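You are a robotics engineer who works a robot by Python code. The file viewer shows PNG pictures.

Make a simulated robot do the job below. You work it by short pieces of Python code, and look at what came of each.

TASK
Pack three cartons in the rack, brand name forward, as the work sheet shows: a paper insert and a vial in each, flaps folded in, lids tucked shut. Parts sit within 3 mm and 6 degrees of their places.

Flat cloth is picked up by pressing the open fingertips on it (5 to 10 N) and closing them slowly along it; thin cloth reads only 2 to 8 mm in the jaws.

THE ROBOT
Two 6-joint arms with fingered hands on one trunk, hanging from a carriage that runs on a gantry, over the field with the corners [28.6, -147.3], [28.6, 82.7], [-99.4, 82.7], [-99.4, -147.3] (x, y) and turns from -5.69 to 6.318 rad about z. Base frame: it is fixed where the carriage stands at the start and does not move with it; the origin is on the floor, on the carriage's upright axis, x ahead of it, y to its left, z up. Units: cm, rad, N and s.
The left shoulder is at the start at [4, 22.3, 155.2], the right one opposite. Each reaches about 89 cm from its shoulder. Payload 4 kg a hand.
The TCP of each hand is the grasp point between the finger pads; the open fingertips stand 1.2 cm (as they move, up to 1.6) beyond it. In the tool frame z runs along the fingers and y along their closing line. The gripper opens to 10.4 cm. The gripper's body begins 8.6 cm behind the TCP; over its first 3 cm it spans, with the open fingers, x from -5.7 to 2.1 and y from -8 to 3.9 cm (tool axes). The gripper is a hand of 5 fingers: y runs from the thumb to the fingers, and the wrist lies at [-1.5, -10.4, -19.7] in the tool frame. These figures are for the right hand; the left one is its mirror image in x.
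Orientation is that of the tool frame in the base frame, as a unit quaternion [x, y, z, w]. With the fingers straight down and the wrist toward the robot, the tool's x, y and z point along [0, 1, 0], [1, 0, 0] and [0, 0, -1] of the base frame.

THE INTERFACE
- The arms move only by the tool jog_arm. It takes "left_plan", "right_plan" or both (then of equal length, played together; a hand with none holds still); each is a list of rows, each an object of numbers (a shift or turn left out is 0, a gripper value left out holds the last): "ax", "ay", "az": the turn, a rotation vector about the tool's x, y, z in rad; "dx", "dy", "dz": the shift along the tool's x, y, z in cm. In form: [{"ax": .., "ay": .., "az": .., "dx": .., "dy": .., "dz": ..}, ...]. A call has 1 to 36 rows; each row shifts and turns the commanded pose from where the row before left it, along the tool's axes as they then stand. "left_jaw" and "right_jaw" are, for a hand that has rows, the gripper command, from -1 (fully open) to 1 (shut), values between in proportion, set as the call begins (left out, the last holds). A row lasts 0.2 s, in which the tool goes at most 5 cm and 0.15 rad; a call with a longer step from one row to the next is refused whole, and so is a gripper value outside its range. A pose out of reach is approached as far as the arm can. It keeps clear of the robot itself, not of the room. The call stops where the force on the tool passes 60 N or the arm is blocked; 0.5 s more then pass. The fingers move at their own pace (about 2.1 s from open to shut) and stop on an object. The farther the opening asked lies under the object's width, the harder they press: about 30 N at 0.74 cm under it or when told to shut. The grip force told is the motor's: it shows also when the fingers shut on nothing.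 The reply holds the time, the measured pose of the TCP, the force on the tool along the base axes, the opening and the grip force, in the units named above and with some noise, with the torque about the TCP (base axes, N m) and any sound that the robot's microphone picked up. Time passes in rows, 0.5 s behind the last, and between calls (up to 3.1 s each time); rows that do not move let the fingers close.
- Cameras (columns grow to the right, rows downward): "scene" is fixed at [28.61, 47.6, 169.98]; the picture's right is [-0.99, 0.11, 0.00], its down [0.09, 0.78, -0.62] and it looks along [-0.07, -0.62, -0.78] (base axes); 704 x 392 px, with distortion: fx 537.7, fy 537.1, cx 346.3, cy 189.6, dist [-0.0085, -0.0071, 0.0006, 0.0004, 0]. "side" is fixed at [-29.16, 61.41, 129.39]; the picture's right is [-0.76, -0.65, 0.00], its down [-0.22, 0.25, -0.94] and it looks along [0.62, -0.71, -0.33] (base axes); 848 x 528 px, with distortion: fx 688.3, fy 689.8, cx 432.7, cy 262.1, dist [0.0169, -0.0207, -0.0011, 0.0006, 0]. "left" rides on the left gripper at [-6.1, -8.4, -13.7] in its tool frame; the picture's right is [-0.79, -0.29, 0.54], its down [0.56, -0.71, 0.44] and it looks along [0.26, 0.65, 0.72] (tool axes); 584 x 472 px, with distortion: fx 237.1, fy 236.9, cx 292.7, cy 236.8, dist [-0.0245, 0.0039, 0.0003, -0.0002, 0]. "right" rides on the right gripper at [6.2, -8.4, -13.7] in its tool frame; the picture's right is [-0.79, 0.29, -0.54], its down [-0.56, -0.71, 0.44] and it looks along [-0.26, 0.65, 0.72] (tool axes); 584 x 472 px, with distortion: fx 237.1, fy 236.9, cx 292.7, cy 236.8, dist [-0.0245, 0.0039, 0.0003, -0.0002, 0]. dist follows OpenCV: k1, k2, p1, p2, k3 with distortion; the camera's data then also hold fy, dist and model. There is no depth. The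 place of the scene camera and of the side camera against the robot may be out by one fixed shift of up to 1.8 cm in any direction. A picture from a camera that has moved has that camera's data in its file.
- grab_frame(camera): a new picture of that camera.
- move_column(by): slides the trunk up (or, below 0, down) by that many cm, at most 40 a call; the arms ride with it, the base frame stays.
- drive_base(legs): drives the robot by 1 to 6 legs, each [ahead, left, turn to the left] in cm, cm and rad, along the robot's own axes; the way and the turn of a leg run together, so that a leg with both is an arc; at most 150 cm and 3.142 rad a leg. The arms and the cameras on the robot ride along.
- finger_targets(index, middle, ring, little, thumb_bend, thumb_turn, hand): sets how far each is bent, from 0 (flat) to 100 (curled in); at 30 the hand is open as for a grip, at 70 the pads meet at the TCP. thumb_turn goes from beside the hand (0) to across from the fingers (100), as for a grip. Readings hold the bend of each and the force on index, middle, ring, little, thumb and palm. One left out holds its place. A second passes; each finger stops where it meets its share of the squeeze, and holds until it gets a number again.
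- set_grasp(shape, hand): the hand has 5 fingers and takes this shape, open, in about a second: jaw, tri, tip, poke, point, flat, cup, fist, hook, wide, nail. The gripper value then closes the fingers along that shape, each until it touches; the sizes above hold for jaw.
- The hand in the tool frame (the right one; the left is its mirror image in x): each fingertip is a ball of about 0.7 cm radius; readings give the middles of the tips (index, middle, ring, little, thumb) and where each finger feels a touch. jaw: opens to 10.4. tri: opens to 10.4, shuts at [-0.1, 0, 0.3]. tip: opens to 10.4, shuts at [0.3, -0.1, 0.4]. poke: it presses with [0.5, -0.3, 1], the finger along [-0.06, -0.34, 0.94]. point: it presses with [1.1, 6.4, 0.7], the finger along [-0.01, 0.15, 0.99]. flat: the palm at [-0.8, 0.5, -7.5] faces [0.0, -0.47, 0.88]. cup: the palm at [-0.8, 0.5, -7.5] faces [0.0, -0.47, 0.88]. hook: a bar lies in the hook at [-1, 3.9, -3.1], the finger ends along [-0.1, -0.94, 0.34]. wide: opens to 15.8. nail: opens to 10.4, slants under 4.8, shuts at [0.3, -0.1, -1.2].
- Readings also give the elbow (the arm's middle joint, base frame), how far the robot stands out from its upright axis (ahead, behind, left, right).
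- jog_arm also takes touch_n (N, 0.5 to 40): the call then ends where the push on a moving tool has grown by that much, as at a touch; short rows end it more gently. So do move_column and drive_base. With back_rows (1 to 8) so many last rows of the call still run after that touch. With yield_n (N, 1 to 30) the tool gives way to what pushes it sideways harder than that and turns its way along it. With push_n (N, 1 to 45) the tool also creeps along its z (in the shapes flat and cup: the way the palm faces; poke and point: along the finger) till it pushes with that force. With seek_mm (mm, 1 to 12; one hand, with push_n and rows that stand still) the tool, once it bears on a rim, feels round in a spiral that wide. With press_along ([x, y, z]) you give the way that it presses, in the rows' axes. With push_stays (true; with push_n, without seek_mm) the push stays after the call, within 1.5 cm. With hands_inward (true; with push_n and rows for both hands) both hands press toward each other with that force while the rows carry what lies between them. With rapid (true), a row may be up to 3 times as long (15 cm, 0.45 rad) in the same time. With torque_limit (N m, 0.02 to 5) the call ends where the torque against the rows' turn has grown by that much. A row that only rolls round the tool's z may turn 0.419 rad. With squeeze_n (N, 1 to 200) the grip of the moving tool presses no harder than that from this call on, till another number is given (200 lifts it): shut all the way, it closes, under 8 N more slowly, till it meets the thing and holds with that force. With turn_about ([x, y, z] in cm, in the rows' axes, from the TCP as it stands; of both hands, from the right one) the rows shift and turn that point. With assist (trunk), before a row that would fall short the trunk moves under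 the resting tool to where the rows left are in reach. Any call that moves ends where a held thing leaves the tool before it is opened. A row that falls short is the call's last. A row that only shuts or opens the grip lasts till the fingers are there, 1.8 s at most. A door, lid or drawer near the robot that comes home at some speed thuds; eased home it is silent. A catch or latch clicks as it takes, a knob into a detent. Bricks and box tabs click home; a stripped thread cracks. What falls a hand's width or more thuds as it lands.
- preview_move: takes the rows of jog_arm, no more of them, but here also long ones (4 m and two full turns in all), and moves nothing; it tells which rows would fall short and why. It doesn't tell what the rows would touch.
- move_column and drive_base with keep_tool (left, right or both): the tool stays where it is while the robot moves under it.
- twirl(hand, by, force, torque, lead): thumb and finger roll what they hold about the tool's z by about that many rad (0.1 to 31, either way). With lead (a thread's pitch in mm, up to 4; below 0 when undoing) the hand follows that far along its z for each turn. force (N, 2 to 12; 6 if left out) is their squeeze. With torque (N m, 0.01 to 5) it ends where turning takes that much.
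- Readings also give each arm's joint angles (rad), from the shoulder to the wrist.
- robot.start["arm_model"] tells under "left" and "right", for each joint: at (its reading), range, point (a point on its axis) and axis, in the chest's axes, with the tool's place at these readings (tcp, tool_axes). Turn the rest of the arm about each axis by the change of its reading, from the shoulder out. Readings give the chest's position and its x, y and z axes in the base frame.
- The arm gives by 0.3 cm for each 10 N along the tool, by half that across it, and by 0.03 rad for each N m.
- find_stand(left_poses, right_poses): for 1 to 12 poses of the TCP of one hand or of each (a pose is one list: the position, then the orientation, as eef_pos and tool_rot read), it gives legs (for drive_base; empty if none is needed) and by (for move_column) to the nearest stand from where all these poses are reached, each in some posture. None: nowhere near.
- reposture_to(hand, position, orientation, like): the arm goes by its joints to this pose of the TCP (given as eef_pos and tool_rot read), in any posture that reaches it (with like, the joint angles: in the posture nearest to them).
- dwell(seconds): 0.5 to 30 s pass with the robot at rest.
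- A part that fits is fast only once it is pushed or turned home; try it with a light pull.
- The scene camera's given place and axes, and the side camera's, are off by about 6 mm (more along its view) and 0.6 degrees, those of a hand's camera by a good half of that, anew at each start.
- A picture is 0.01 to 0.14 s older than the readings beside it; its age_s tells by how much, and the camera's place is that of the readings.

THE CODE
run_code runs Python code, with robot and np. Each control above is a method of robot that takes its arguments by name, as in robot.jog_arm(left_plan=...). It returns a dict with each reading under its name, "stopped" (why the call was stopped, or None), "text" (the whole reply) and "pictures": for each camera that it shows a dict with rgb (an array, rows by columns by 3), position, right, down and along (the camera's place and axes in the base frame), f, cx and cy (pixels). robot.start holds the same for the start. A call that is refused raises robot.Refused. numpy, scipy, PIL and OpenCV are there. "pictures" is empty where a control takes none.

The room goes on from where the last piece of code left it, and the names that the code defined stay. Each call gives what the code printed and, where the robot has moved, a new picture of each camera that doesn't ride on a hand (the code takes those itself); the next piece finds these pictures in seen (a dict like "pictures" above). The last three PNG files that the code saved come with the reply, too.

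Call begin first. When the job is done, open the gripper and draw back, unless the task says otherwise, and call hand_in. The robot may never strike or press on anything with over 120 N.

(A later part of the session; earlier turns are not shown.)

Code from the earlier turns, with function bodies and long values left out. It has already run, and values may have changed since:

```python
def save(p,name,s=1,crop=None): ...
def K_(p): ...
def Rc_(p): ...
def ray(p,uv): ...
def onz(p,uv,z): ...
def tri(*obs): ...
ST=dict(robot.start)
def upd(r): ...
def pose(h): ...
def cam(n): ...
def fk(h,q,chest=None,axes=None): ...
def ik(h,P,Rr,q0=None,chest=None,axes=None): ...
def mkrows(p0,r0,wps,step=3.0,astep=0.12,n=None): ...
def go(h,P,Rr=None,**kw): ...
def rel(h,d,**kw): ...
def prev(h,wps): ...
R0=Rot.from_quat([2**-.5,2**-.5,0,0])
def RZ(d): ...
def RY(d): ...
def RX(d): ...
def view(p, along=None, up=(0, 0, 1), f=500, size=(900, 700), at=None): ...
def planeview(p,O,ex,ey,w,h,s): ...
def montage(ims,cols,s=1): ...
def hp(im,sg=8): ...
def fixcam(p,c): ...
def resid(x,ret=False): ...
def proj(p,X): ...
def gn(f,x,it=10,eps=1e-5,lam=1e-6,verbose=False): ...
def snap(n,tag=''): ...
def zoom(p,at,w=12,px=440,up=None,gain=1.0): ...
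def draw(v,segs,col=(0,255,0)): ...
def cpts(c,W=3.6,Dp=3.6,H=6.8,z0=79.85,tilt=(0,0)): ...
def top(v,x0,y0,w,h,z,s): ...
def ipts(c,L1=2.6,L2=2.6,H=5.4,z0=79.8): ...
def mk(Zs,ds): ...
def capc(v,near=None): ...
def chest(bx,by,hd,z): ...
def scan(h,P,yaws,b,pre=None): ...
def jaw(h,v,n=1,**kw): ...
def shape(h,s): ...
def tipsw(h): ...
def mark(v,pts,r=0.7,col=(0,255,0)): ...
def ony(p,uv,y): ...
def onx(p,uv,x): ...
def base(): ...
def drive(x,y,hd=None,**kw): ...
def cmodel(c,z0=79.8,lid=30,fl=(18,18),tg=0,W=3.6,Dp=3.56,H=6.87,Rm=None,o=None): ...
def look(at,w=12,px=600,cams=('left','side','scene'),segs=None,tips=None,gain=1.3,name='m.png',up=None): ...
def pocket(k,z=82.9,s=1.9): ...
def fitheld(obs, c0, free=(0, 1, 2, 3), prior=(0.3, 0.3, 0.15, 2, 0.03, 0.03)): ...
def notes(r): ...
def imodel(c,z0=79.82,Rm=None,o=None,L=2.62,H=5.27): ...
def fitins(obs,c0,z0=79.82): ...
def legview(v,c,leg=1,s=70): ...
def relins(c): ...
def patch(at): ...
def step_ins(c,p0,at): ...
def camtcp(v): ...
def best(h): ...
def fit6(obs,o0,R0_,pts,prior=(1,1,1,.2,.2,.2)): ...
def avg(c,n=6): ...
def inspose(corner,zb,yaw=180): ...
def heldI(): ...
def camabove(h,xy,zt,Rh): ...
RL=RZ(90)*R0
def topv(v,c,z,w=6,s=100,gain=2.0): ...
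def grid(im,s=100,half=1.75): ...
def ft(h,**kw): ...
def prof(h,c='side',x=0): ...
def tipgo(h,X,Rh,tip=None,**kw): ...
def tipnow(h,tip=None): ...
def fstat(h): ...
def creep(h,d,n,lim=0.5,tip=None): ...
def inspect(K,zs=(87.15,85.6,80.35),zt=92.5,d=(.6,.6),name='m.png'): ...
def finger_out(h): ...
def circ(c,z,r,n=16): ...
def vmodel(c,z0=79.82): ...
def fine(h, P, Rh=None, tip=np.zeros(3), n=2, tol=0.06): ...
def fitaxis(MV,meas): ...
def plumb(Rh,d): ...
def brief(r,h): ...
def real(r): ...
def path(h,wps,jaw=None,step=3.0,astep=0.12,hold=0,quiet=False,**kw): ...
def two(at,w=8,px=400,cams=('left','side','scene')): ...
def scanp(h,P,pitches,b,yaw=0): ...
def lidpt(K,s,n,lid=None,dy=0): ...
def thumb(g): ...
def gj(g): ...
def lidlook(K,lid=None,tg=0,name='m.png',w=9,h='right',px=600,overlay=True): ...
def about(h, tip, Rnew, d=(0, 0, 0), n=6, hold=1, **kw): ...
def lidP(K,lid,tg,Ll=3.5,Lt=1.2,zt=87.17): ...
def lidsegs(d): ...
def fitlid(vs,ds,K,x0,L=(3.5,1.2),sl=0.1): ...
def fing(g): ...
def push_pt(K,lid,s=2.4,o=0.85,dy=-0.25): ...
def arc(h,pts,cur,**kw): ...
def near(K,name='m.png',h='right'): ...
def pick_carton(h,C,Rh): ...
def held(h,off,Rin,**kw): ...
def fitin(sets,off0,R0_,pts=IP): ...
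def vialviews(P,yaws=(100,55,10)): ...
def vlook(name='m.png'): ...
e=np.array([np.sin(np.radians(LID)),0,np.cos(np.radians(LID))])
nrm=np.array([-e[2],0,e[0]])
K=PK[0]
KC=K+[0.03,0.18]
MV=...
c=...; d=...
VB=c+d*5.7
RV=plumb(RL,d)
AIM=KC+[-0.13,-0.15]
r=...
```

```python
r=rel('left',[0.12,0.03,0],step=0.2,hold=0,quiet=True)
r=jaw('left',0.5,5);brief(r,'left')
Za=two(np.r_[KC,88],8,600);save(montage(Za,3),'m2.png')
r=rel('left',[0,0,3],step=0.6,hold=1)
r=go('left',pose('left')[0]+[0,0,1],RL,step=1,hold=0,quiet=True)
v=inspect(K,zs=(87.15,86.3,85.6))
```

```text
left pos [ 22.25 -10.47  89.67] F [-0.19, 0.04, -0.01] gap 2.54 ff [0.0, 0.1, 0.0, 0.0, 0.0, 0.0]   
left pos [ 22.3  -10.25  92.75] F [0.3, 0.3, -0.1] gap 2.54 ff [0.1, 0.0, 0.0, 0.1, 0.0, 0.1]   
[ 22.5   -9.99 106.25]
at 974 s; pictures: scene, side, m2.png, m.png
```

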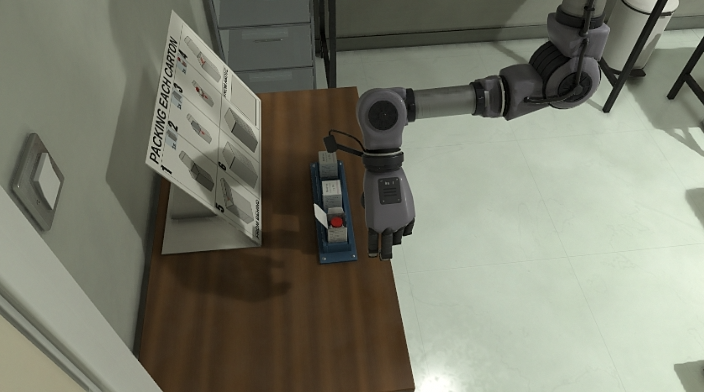

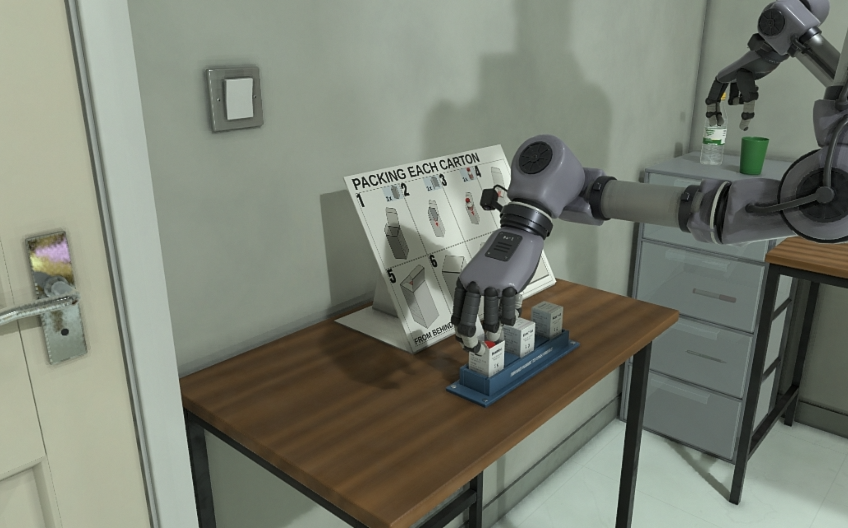

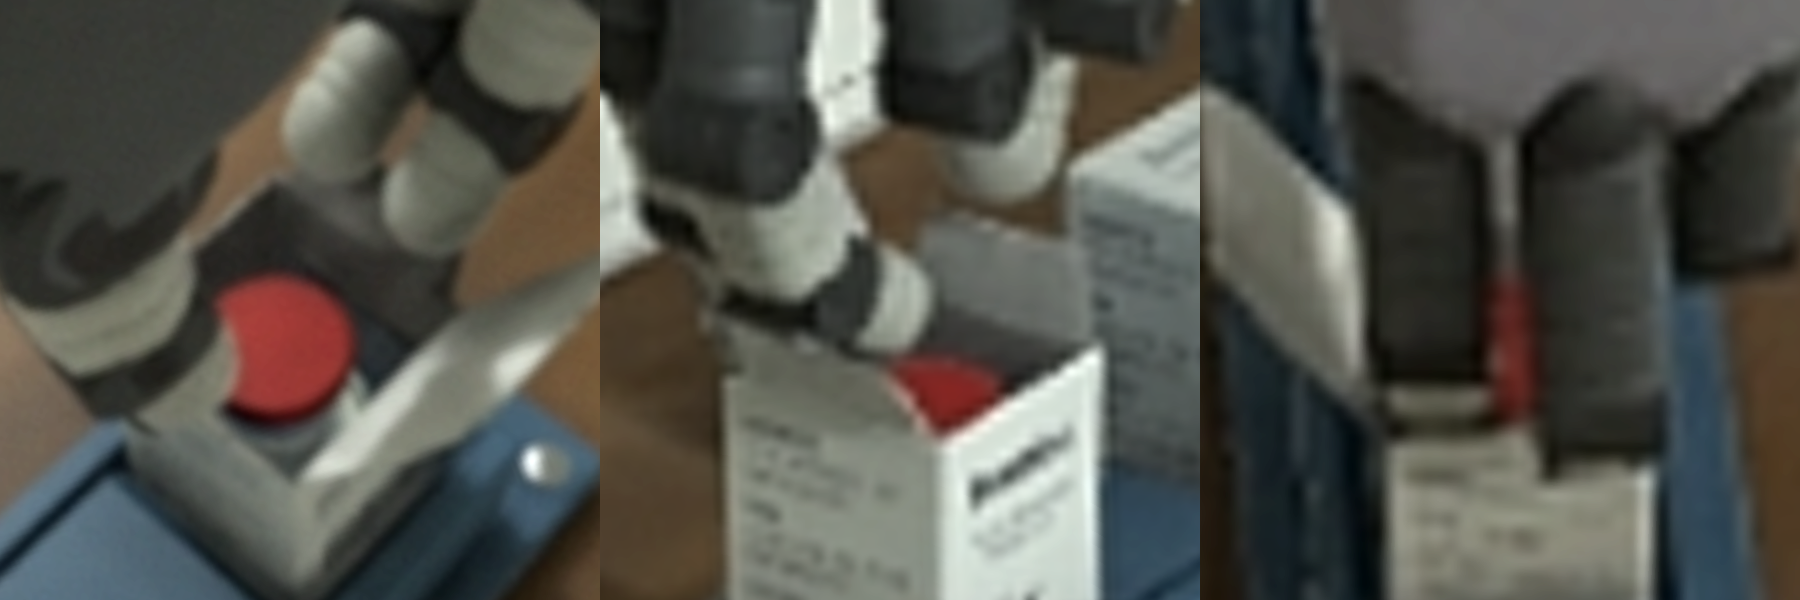

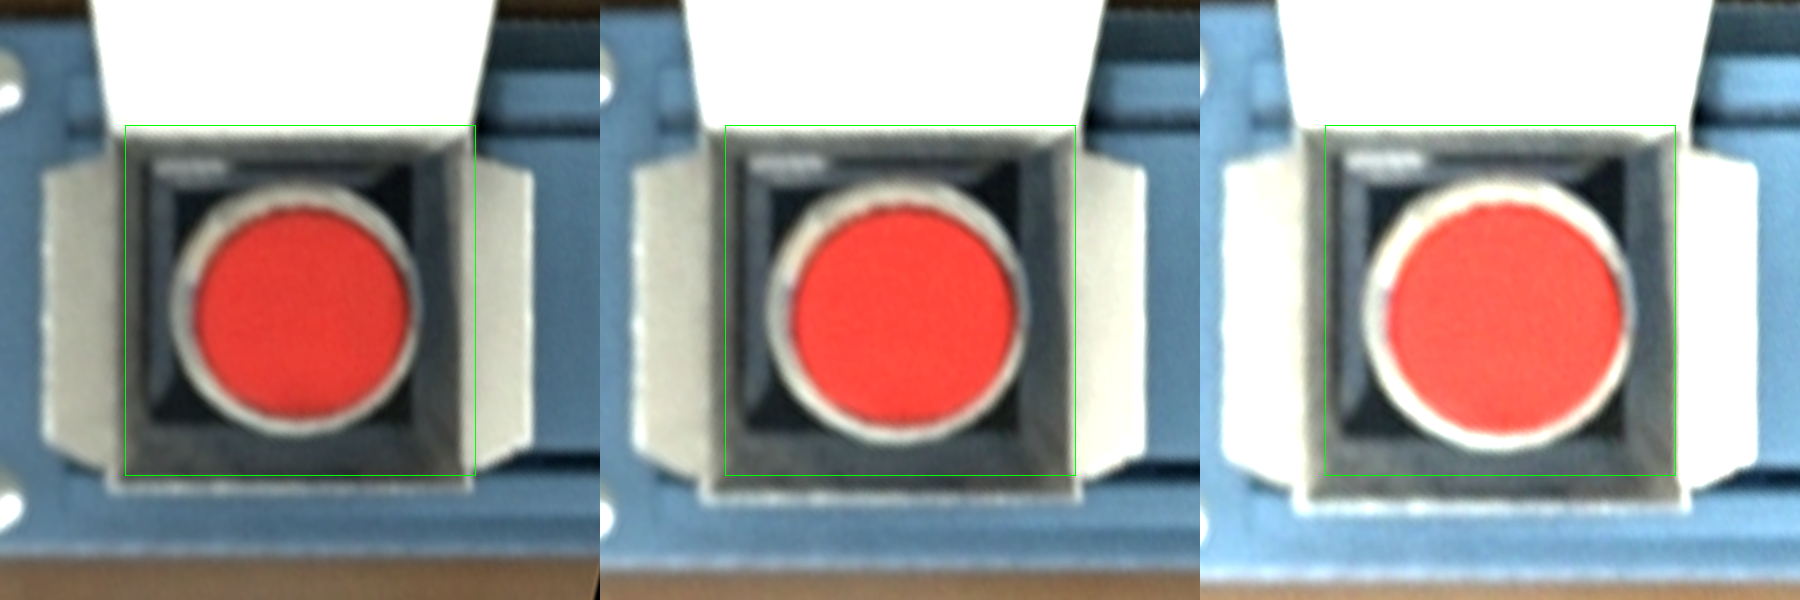

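```python
KC=K+[-0.03,0.08]
r=go('left',np.r_[KC+[0.05,0],92.5],RL,step=1.5,hold=2,jaw=-0.22,quiet=True)
r=go('left',np.r_[KC+[0.05,0],90],RL,step=1,hold=2,quiet=True);print(fine('left',np.r_[KC+[0.05,0],90]))
r=rel('left',[0,0,-1.25],step=0.25,hold=1,touch_n=2)
print(fine('left',np.r_[KC+[0.03,0.02],88.72]))
print(best('left')[0],(tipsw('left')-np.r_[KC,0]).round(2)[[0,1,4]].tolist())
ims=[zoom(snap('left'),np.r_[KC,88],7,450,gain=1.5)]
for v in (0.0,0.15,0.3):
    jaw('left',v,3);print(v,ST['left_finger_gap'],ST['left_finger forces'],ST.get('left_touch') if fstat('left')>.2 else '')
    ims.append(zoom(snap('left'),np.r_[KC,88],7,450,gain=1.5))
    if fstat('left')>1: break
save(montage(ims,4),'m.png')
```

```text
[ 0.21 -0.17 -0.09]
left pos [ 22.2  -10.48  88.68] F [-0.3, -0.2, -0.6] gap 6.29 ff [0.0, 0.1, 0.0, 0.0, 0.0, 0.0]   
[-0.08  0.21 -0.04]
[ 22.01 -10.21  88.57] [[1.06, 3.92, 88.24], [-0.95, 4.0, 88.26], [0.11, -3.73, 88.36]]
0.0 5.21 [0.0, 0.1, 0.0, 0.1, 0.0, 0.1] 
0.15 4.42 [0.0, 0.0, 0.0, 0.0, 0.0, 0.2] 
0.3 3.7 [0.0, 0.1, 0.1, 0.0, 0.0, 0.1]
at 983 s; pictures: scene, side, m.png
```

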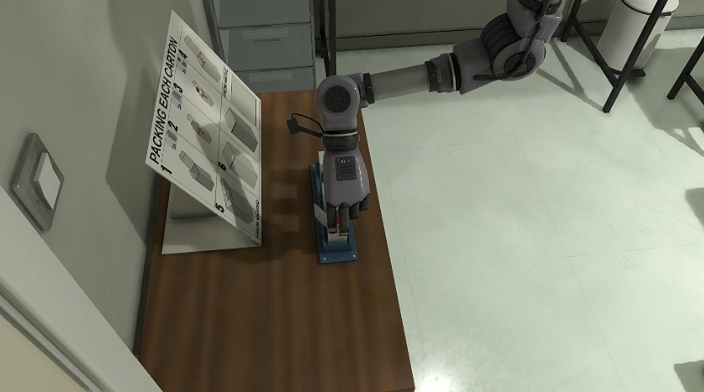

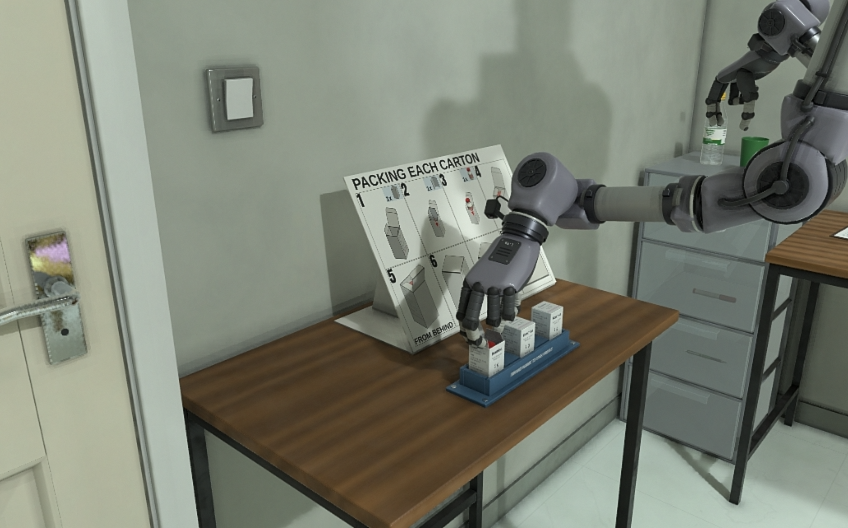

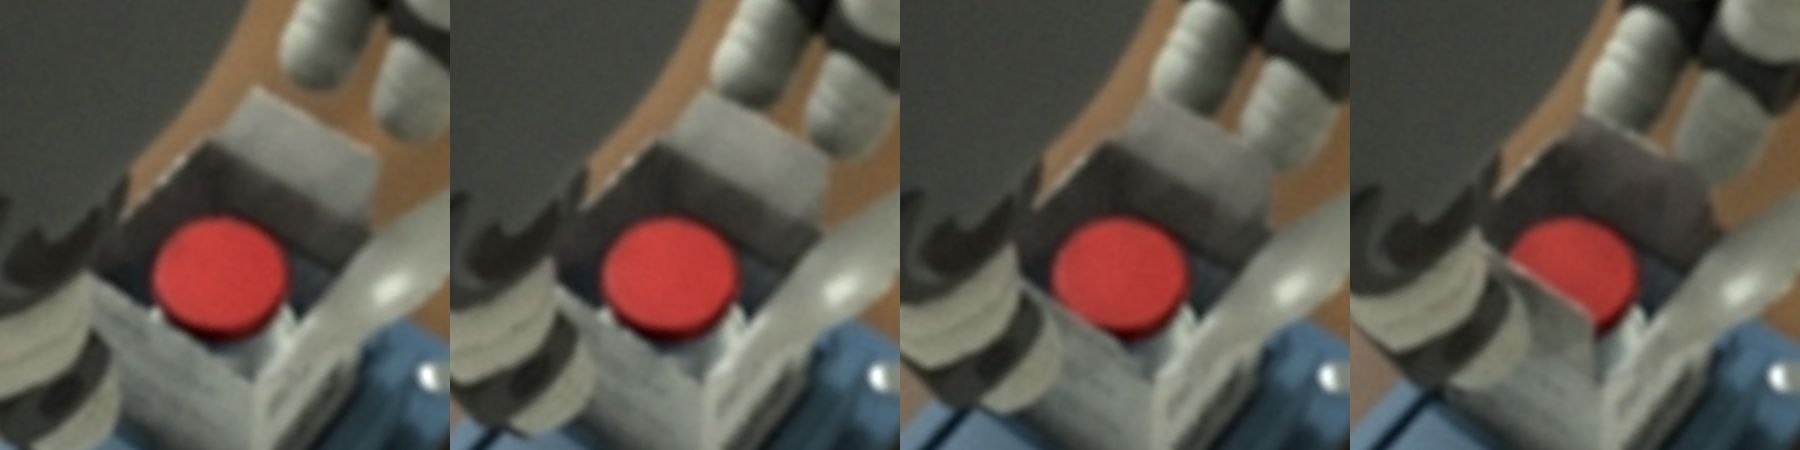

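```python
r=rel('left',[0,0,0.12],step=0.25,hold=0,quiet=True)
ims=[]
for v in (0.45,0.58,0.72,0.88):
    r=jaw('left',v,3);print(v,ST['left_finger_gap'],ST['left_finger forces'],[l for l in notes(r) if 'mean' not in l])
    ims.append(zoom(snap('left'),np.r_[KC,88],7,450,gain=1.5))
    if fstat('left')>2: break
if fstat('left')<1:
  for i in range(4):
    r=rel('left',[0,0,-0.12],step=0.15,hold=1,touch_n=2.5)
    if r['stopped'] or fstat('left')>0.8: break
print(best('left')[0])
r=rel('left',[0,0,4],step=0.8,hold=2,quiet=True)
ims+=[zoom(snap(c),np.r_[KC,87.5],7,450,gain=1.2) for c in('left','side','scene')]
save(montage(ims,4),'m.png')
```

```text
0.45 2.82 [0.1, 0.0, 0.1, 0.1, 0.0, 0.0] []
0.58 2.29 [0.0, 0.1, 0.0, 0.0, 0.0, 0.0] []
0.72 1.45 [0.0, 0.0, 0.0, 0.1, 0.0, 0.0] []
0.88 0.49 [0.1, 0.0, 0.0, 0.0, 0.1, 0.0] []
left pos [ 22.08 -10.17  88.73] F [-0.7, 0.4, -0.8] gap 0.46 ff [0.1, 0.0, 0.1, 0.0, 0.0, 0.1]   
left pos [ 22.13 -10.14  88.61] F [1.0, -0.3, -0.1] gap 0.46 ff [0.0, 0.0, 0.0, 0.0, 0.1, 0.1]   
left pos [ 22.08 -10.16  88.45] F [-1.3, 0.4, 2.1] gap 0.46 ff [0.0, 0.1, 0.0, 0.0, 0.9, 0.1]   [None, None, None, None, [-0.32, -1.42, 1.33]]
   > heard: thud
[ 22.08 -10.26  88.44]
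at 992 s; pictures: scene, side, m.png
```

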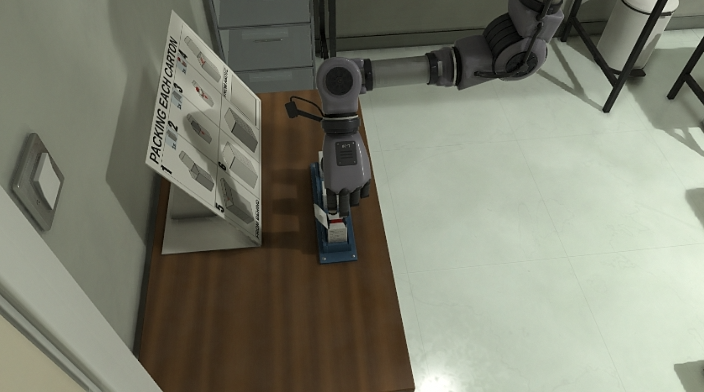

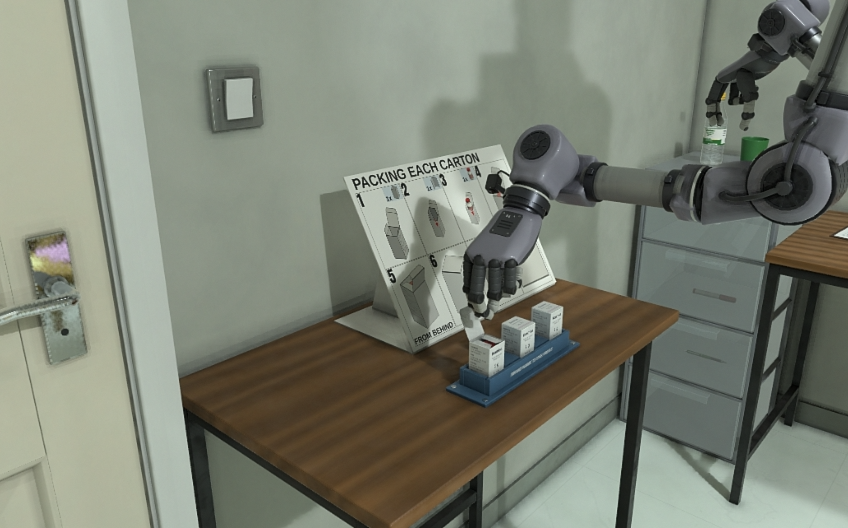

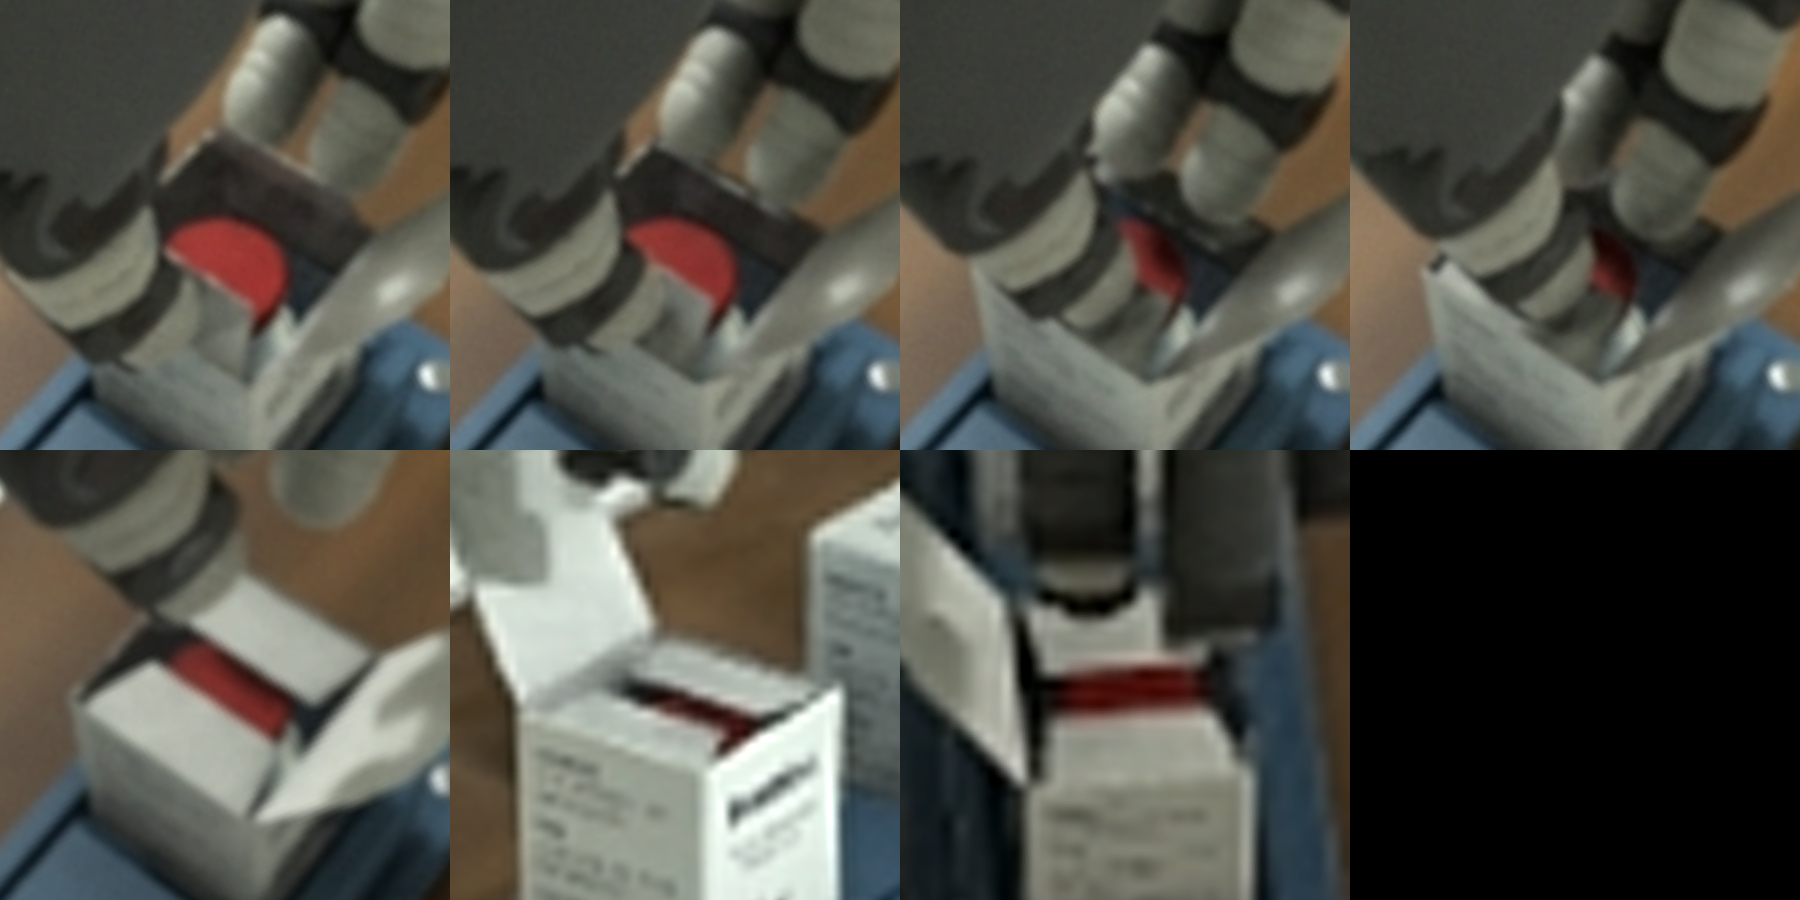

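```python
bx,by,hd=base()
r=path('left',[(np.array([20,K[1],102]),RL),(np.array([bx+35,by+34,102]),RZ(30)*R0),(np.array([bx+33,by+27,102]),R0)],step=2.5,astep=0.13,hold=1)
r=drive(-33,K[1]+27.5,0)
bx,by,hd=base()
if abs(by-(K[1]+28))>0.6 or abs(hd)>0.6 or abs(bx+33)>0.8: r=drive(-33,K[1]+28,0)
print(pose('left')[0],pose('right')[0],ST['stands out'])
r=upd(robot.move_column(by=122-ST['chest position'][2]));print(ST['chest position'],pose('left')[0],pose('right')[0],r['stopped'])
W=[(np.array([8,K[1]-1.6,87.5]),R0),(np.array([15,K[1]-.6,93]),R0),(np.array([21,K[1],95]),R0)]
prev('right',W+[(np.array([24,K[1],90]),R0),(np.array([24,K[1],90]),RY(-53)*R0)])
```

```text
left pos [ 13.22 -20.03 101.91] F [0.7, 0.2, 0.6] gap 0.46 ff [0.0, 0.0, 0.0, 0.0, 0.0, 0.0]   
base [-32.79  16.69   0.06] None []
base [-33.06  17.53  -0.04] None []
[  0.15  44.59 102.03] [  1.73 -13.47 111.56] [40.8, 13.5, 33.1, 37.7]
[-33.05, 17.45, 122.15] [ 0.15 44.48 77.25] [  1.85 -13.42  86.83] None
every row is in reach
right fingertips at the last pose, as now bent (base frame): [[26.3, -9.6, 92.4], [26.2, -11.4, 92.4], [19.1, -13.0, 92.8], [18.4, -14.6, 93.0], [22.1, -10.5, 87.1]]
at 1004 s; pictures: scene, side
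```

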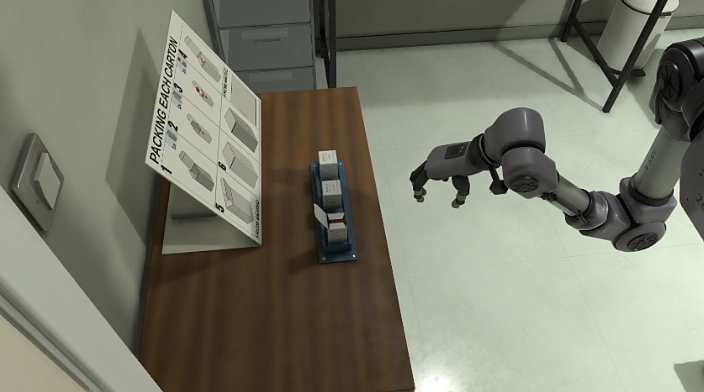

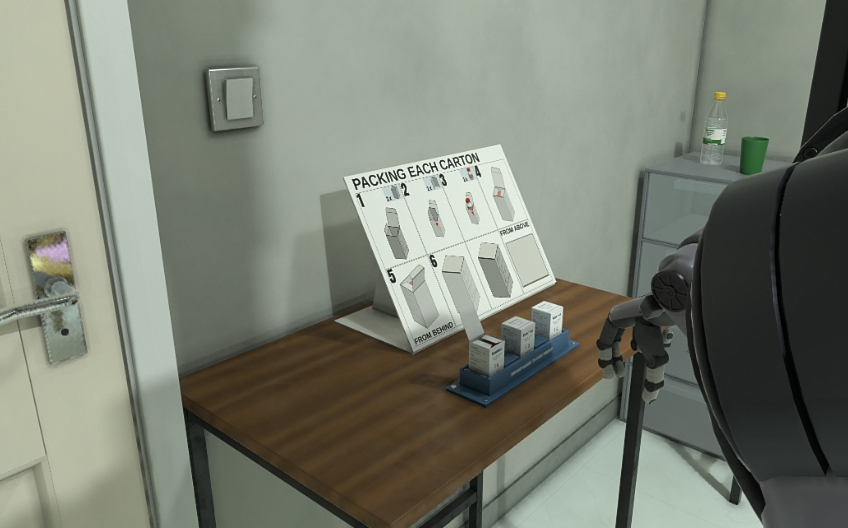

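```python
r=path('right',W,step=2,astep=0.1,hold=2,jaw=gj(2.0),squeeze_n=4)
KC=K+[-0.03,0.05];LID=28.5
vs=lidlook(KC,LID);save(montage(vs,3),'m2.png')
```

```text
right pos [ 20.73 -10.35  95.08] F [0.59, -0.38, 0.45] gap 1.72 ff [0.0, 0.1, 0.1, 0.0, 0.0, 0.0]
at 1008 s; pictures: scene, side, m.png, m2.png
```

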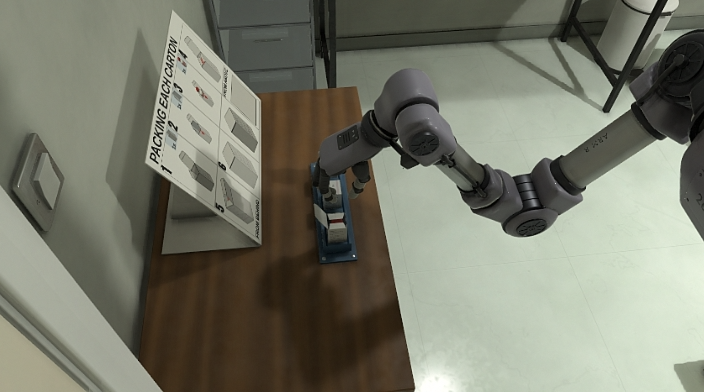

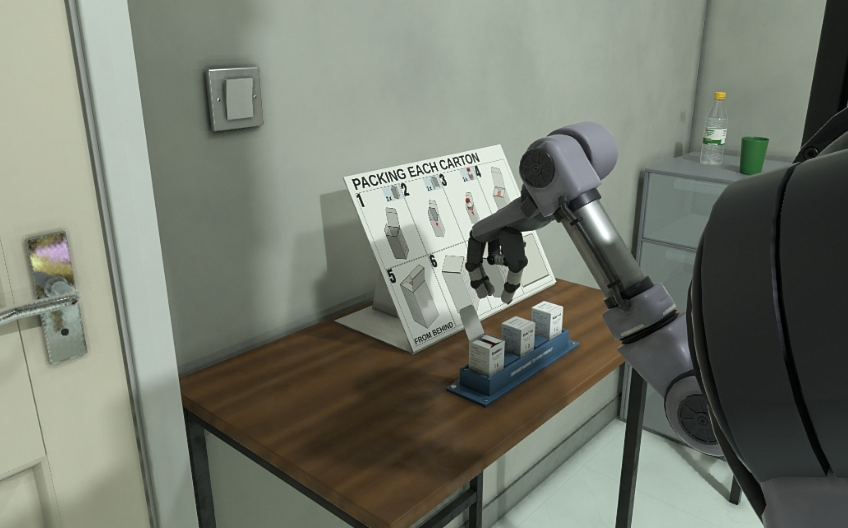

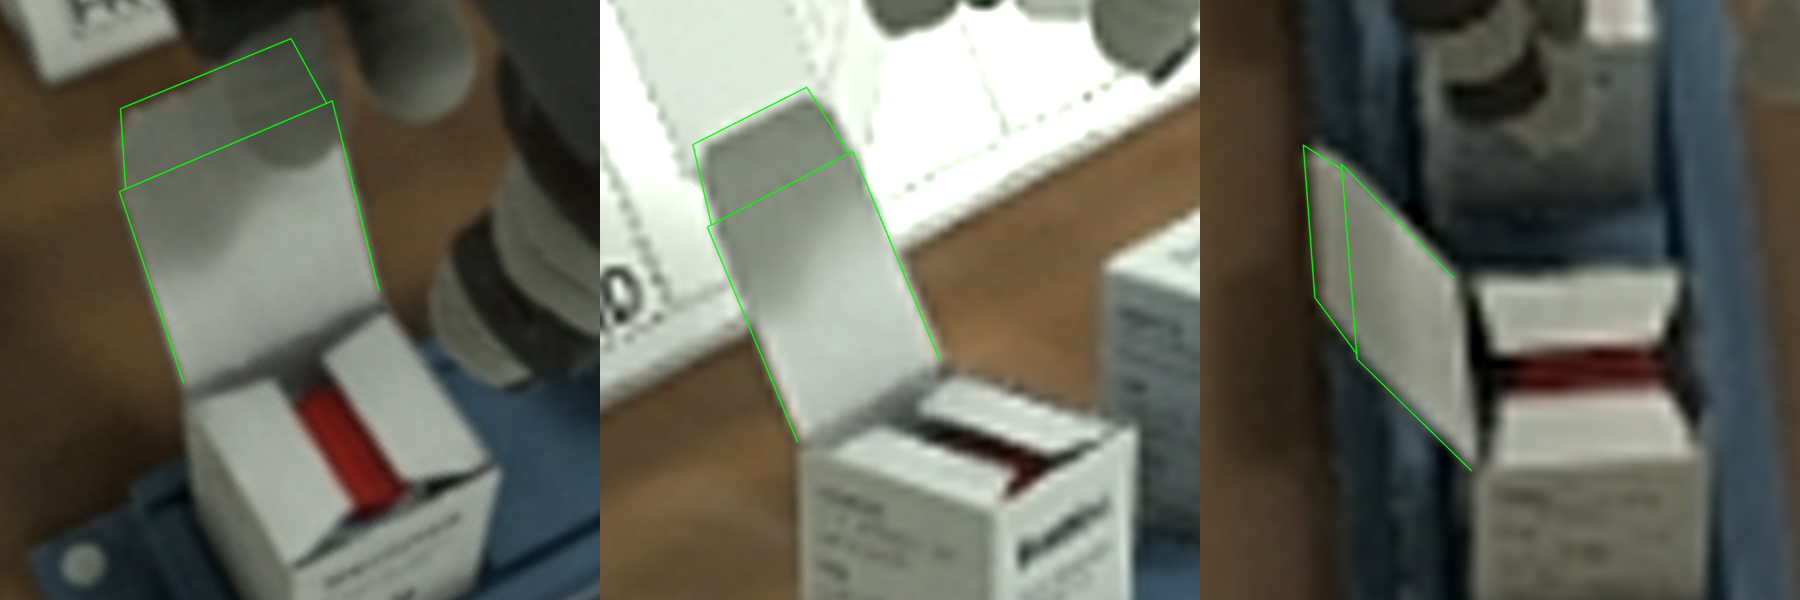

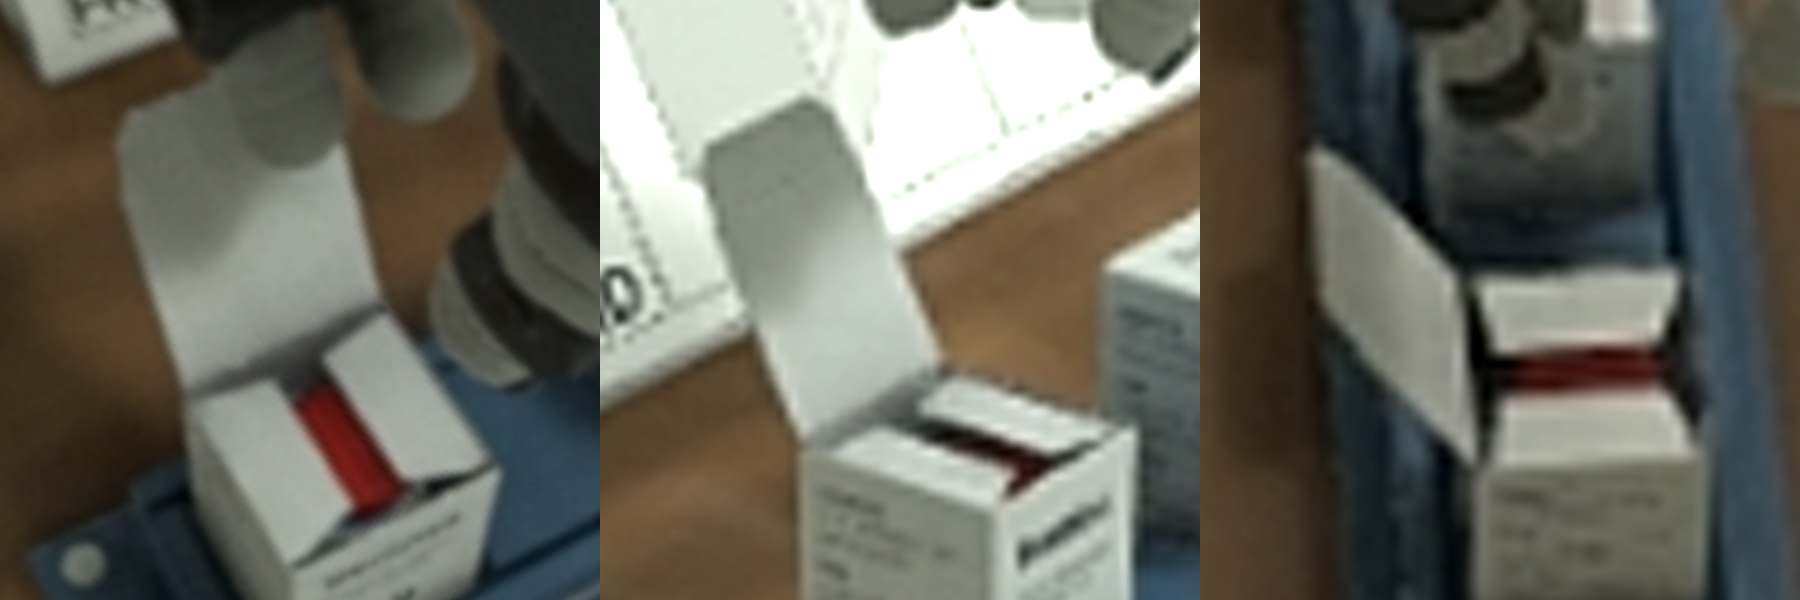

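```python
KC=K+[-0.1,0.03]
T=lidpt(KC,-0.85,0.9,dy=0.1);print(T,ST['right_fingertips'])
g=ST['right_finger_gap'];tg=np.array([0,ST['right_fingertips'][4][1],0.3])
r=tipgo('right',T+[-0.1,0,4],R0,tip=tg,step=1,hold=2,quiet=True);print(fine('right',T+[-0.1,0,4],tip=tg))
r=rel('right',[0,0,-3],step=0.6,hold=1,quiet=True);print(fine('right',T+[-0.1,0,1],tip=tg))
r=rel('right',[0,0,-1],step=0.3,hold=1,touch_n=2);print(tipnow('right',tg)-T)
th=thumb(0.7)
print(fine('right',T-[0.05,0,0],tip=th))
r=jaw('right',gj(0.7),4);print(ST['right_fingertips'],tipnow('right',th)-T,ST['right_finger forces'])
Zb=look(np.r_[KC+[2.5,0],90],8,600,cams=('right','side','scene'),segs=cmodel([*KC,0],z0=80.3,lid=LID,fl=None)[12:],name='m2.png')
```

```text
[ 24.15 -10.27  89.93] [[0.75, 1.68, 0.43], [-0.99, 1.7, 0.44], [-2.53, -0.64, -5.45], [-4.21, -0.99, -6.24], [0.02, -1.76, 0.3]]
[-0.29  0.13  0.11]
[ 0.16 -0.09 -0.08]
right pos [ 25.89 -10.34  90.3 ] F [1.3, 0.3, 0.2] gap 1.72 ff [0.0, 0.0, 0.1, 0.0, 0.0, 0.0]   
[-0.04 -0.13  0.11]
[-0.68  0.13 -0.11]
[[0.58, 1.12, 0.47], [-1.05, 1.11, 0.36], [-2.63, -0.78, -5.44], [-4.15, -0.98, -6.08], [0.04, -1.15, 0.29]] [ 0.04  0.12 -0.06] [0.1, 0.0, 0.0, 0.0, 0.0, 0.0]
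at 1016 s; pictures: scene, side, m2.png
```

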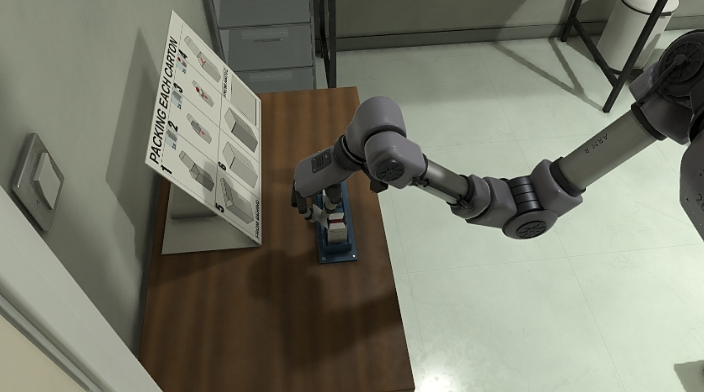

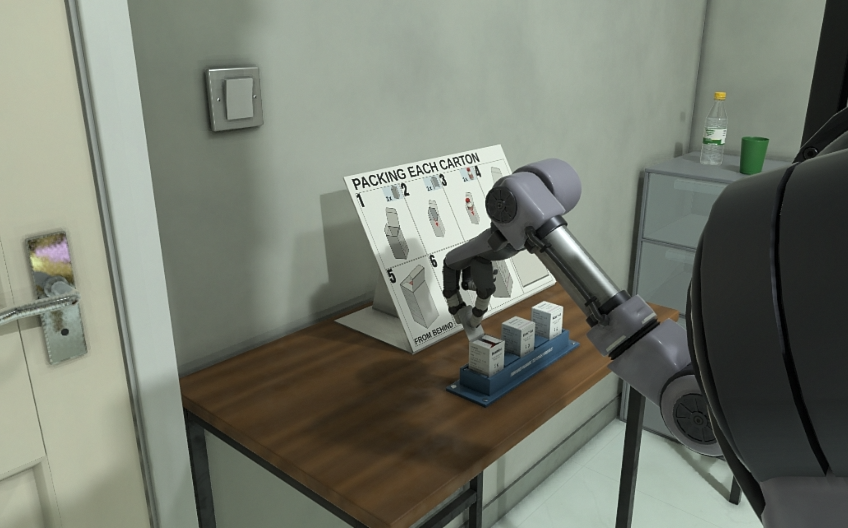

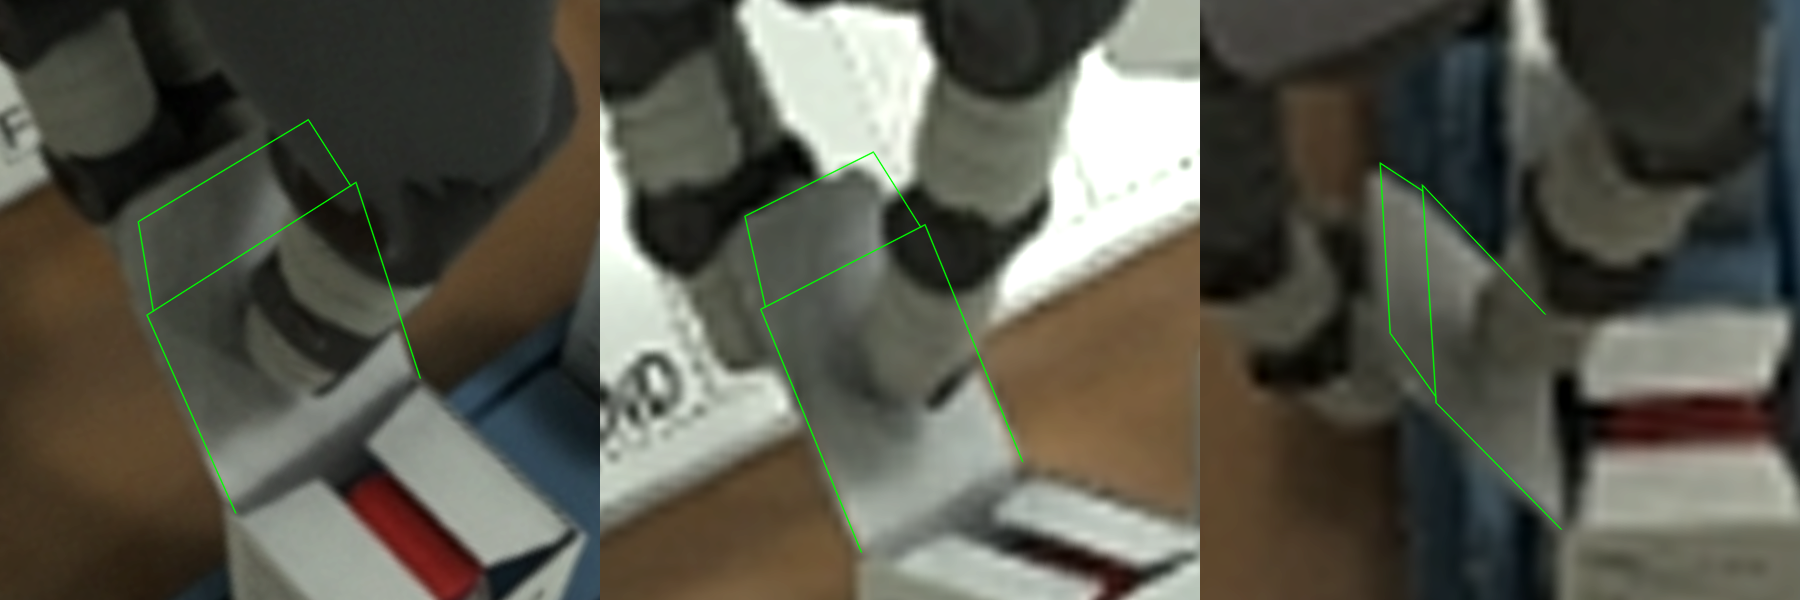

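```python
ims=[]
for a in (-15,-30,-42,-53):
    r=about('right',th,RY(a)*R0,n=6,quiet=True)
    e_=fine('right',T,tip=th)
    print(a,e_,ST['right_finger forces'],[l for l in notes(r) if 'mean' not in l])
    ims+=[zoom(snap('side'),np.r_[KC+[2.5,0],90],7,450,gain=1.3)]
    if fstat('right')>3: break
if fstat('right')<1:
  for i in range(6):
    r=rel('right',-0.17*e,step=0.1,hold=1,quiet=True)
    nn=[l for l in notes(r) if 'mean' not in l];print(tipnow('right',th)-T,ST['right_finger forces'],nn)
    if i in(1,3): ims.append(zoom(snap('side'),np.r_[KC+[2.5,0],90],7,450,gain=1.3))
    if fstat('right')>0.8 or any('heard' in l for l in nn): break
ims+=[zoom(snap(c),np.r_[KC+[2.5,0],90],7,450,gain=1.3) for c in ('side','right',)]
save(montage(ims,4),'m.png')
```

```text
-15 [-0.08  0.01  0.04] [0.0, 0.0, 0.1, 0.0, 0.0, 0.1] []
-30 [ 0.08 -0.07 -0.01] [0.2, 0.1, 0.0, 0.0, 0.2, 0.0] []
-42 [0.02 0.09 0.05] [0.0, 0.0, 0.0, 0.1, 0.0, 0.1] []
-53 [ 0.06 -0.13  0.02] [0.0, 0.0, 0.0, 0.1, 0.1, 0.1] []
[ 0.01 -0.08 -0.09] [0.0, 0.0, 0.1, 0.1, 0.0, 0.0] []
[-0.01  0.18 -0.23] [0.0, 0.0, 0.0, 0.0, 0.0, 0.0] []
[-0.14 -0.05 -0.34] [0.0, 0.0, 0.0, 0.1, 0.0, 0.1] []
[-0.29  0.07 -0.45] [0.0, 0.0, 0.1, 0.0, 0.1, 0.0] []
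right pos [ 24.45 -10.27  90.48] F [0.9, -1.0, 0.1] gap 0.53 ff [0.2, 0.3, 0.1, 0.0, 0.4, 0.1]   
   > heard: thud
[-0.24 -0.02 -0.6 ] [0.2, 0.3, 0.1, 0.0, 0.4, 0.1] ['heard: thud']
at 1028 s; pictures: scene, side, m.png
```

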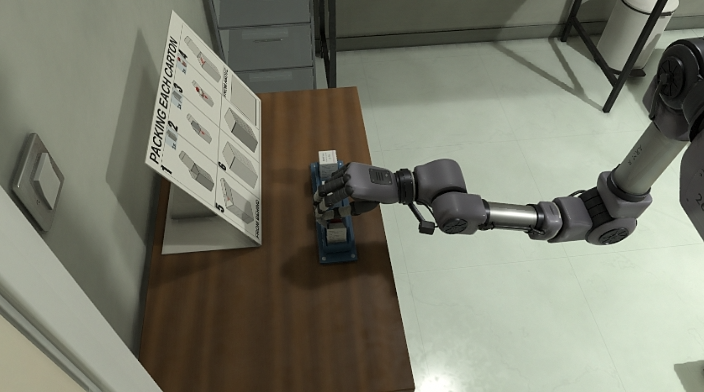

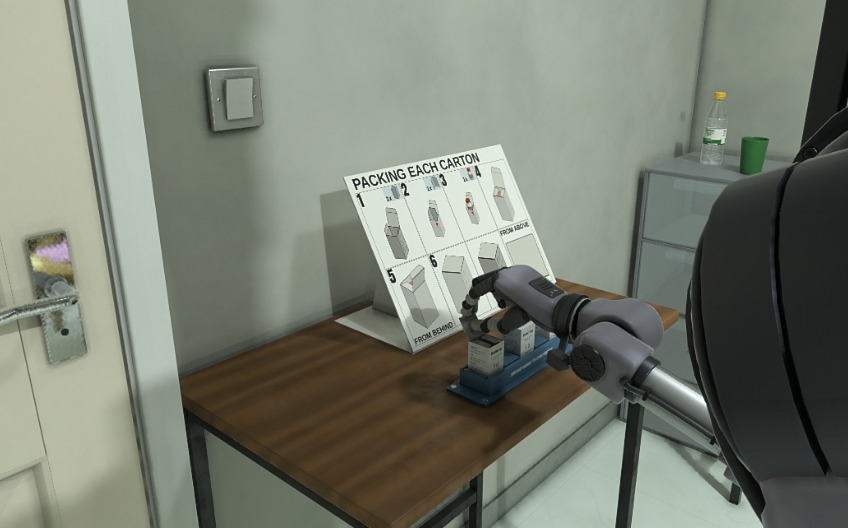

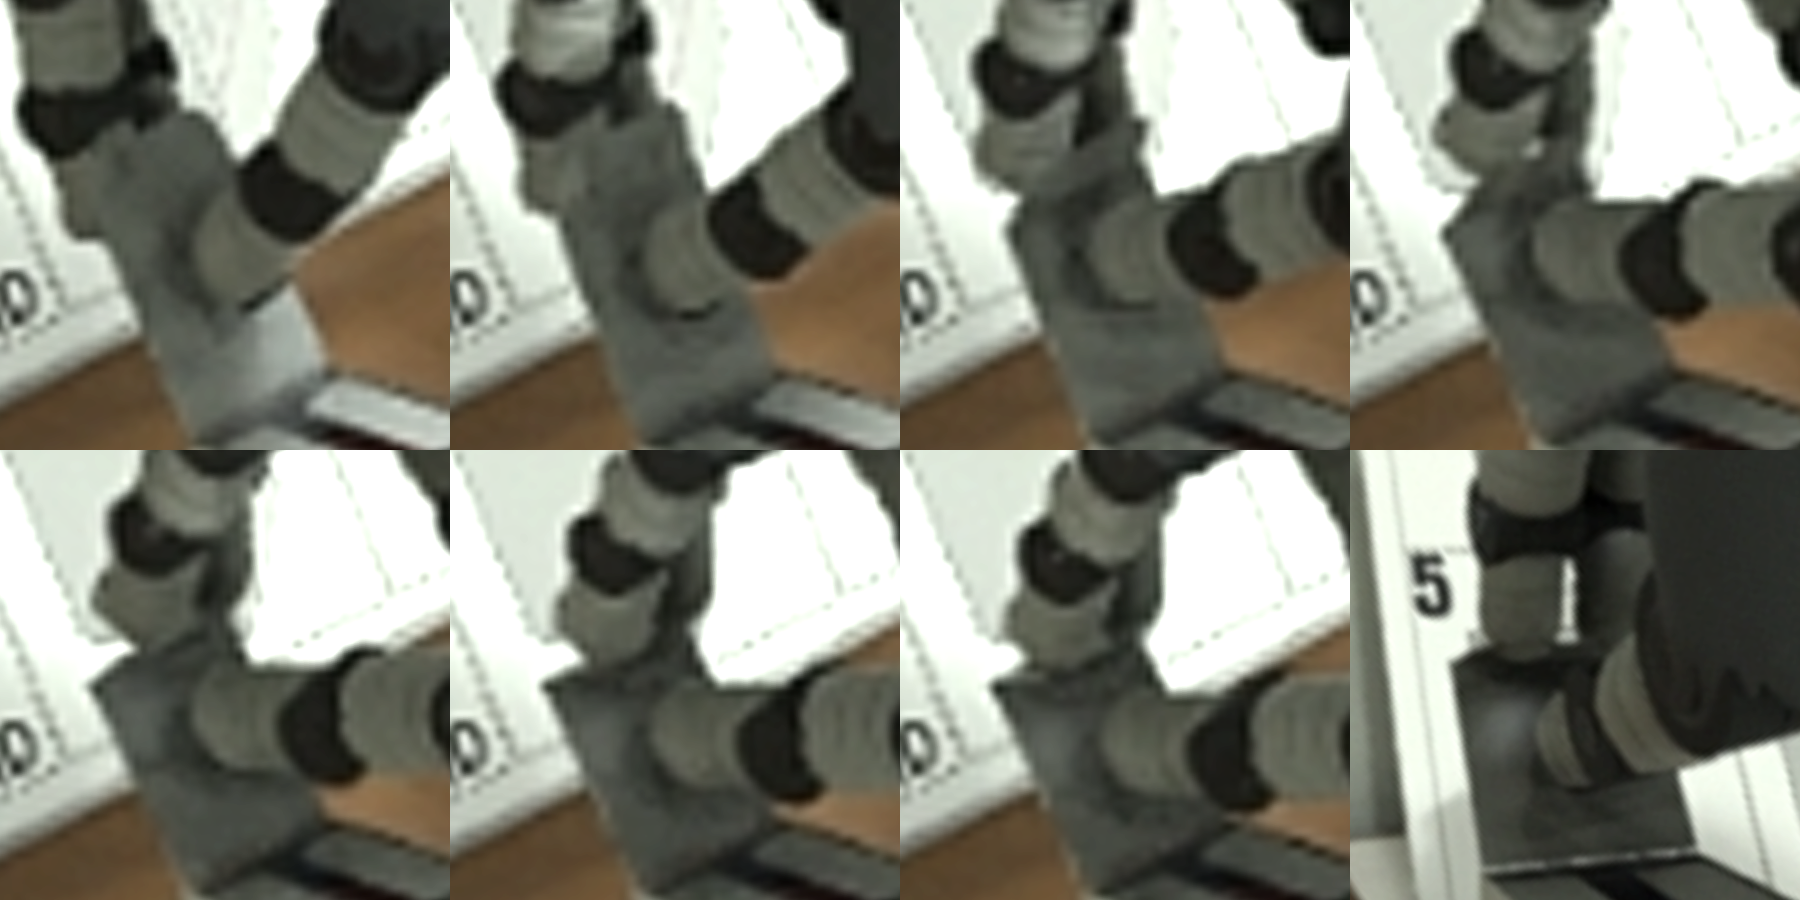

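```python
r=rel('right',0.3*e,step=0.1,hold=0,quiet=True)
r=rel('right',3.5*nrm,step=0.4,hold=1)
r=rel('right',[0,0,3],step=1,hold=0,quiet=True)
r=go('right',np.array([21,K[1],96]),R0,step=1,astep=0.08,hold=2,jaw=gj(6),quiet=True)
vs=lidlook(KC,35,tg=98);save(montage(vs,3),'m2.png')
```

```text
right pos [ 21.49 -10.2   92.11] F [1.6, -0.2, -0.2] gap 0.53 ff [0.0, 0.0, 0.1, 0.1, 0.1, 0.0]
at 1035 s; pictures: scene, side, m.png, m2.png
```

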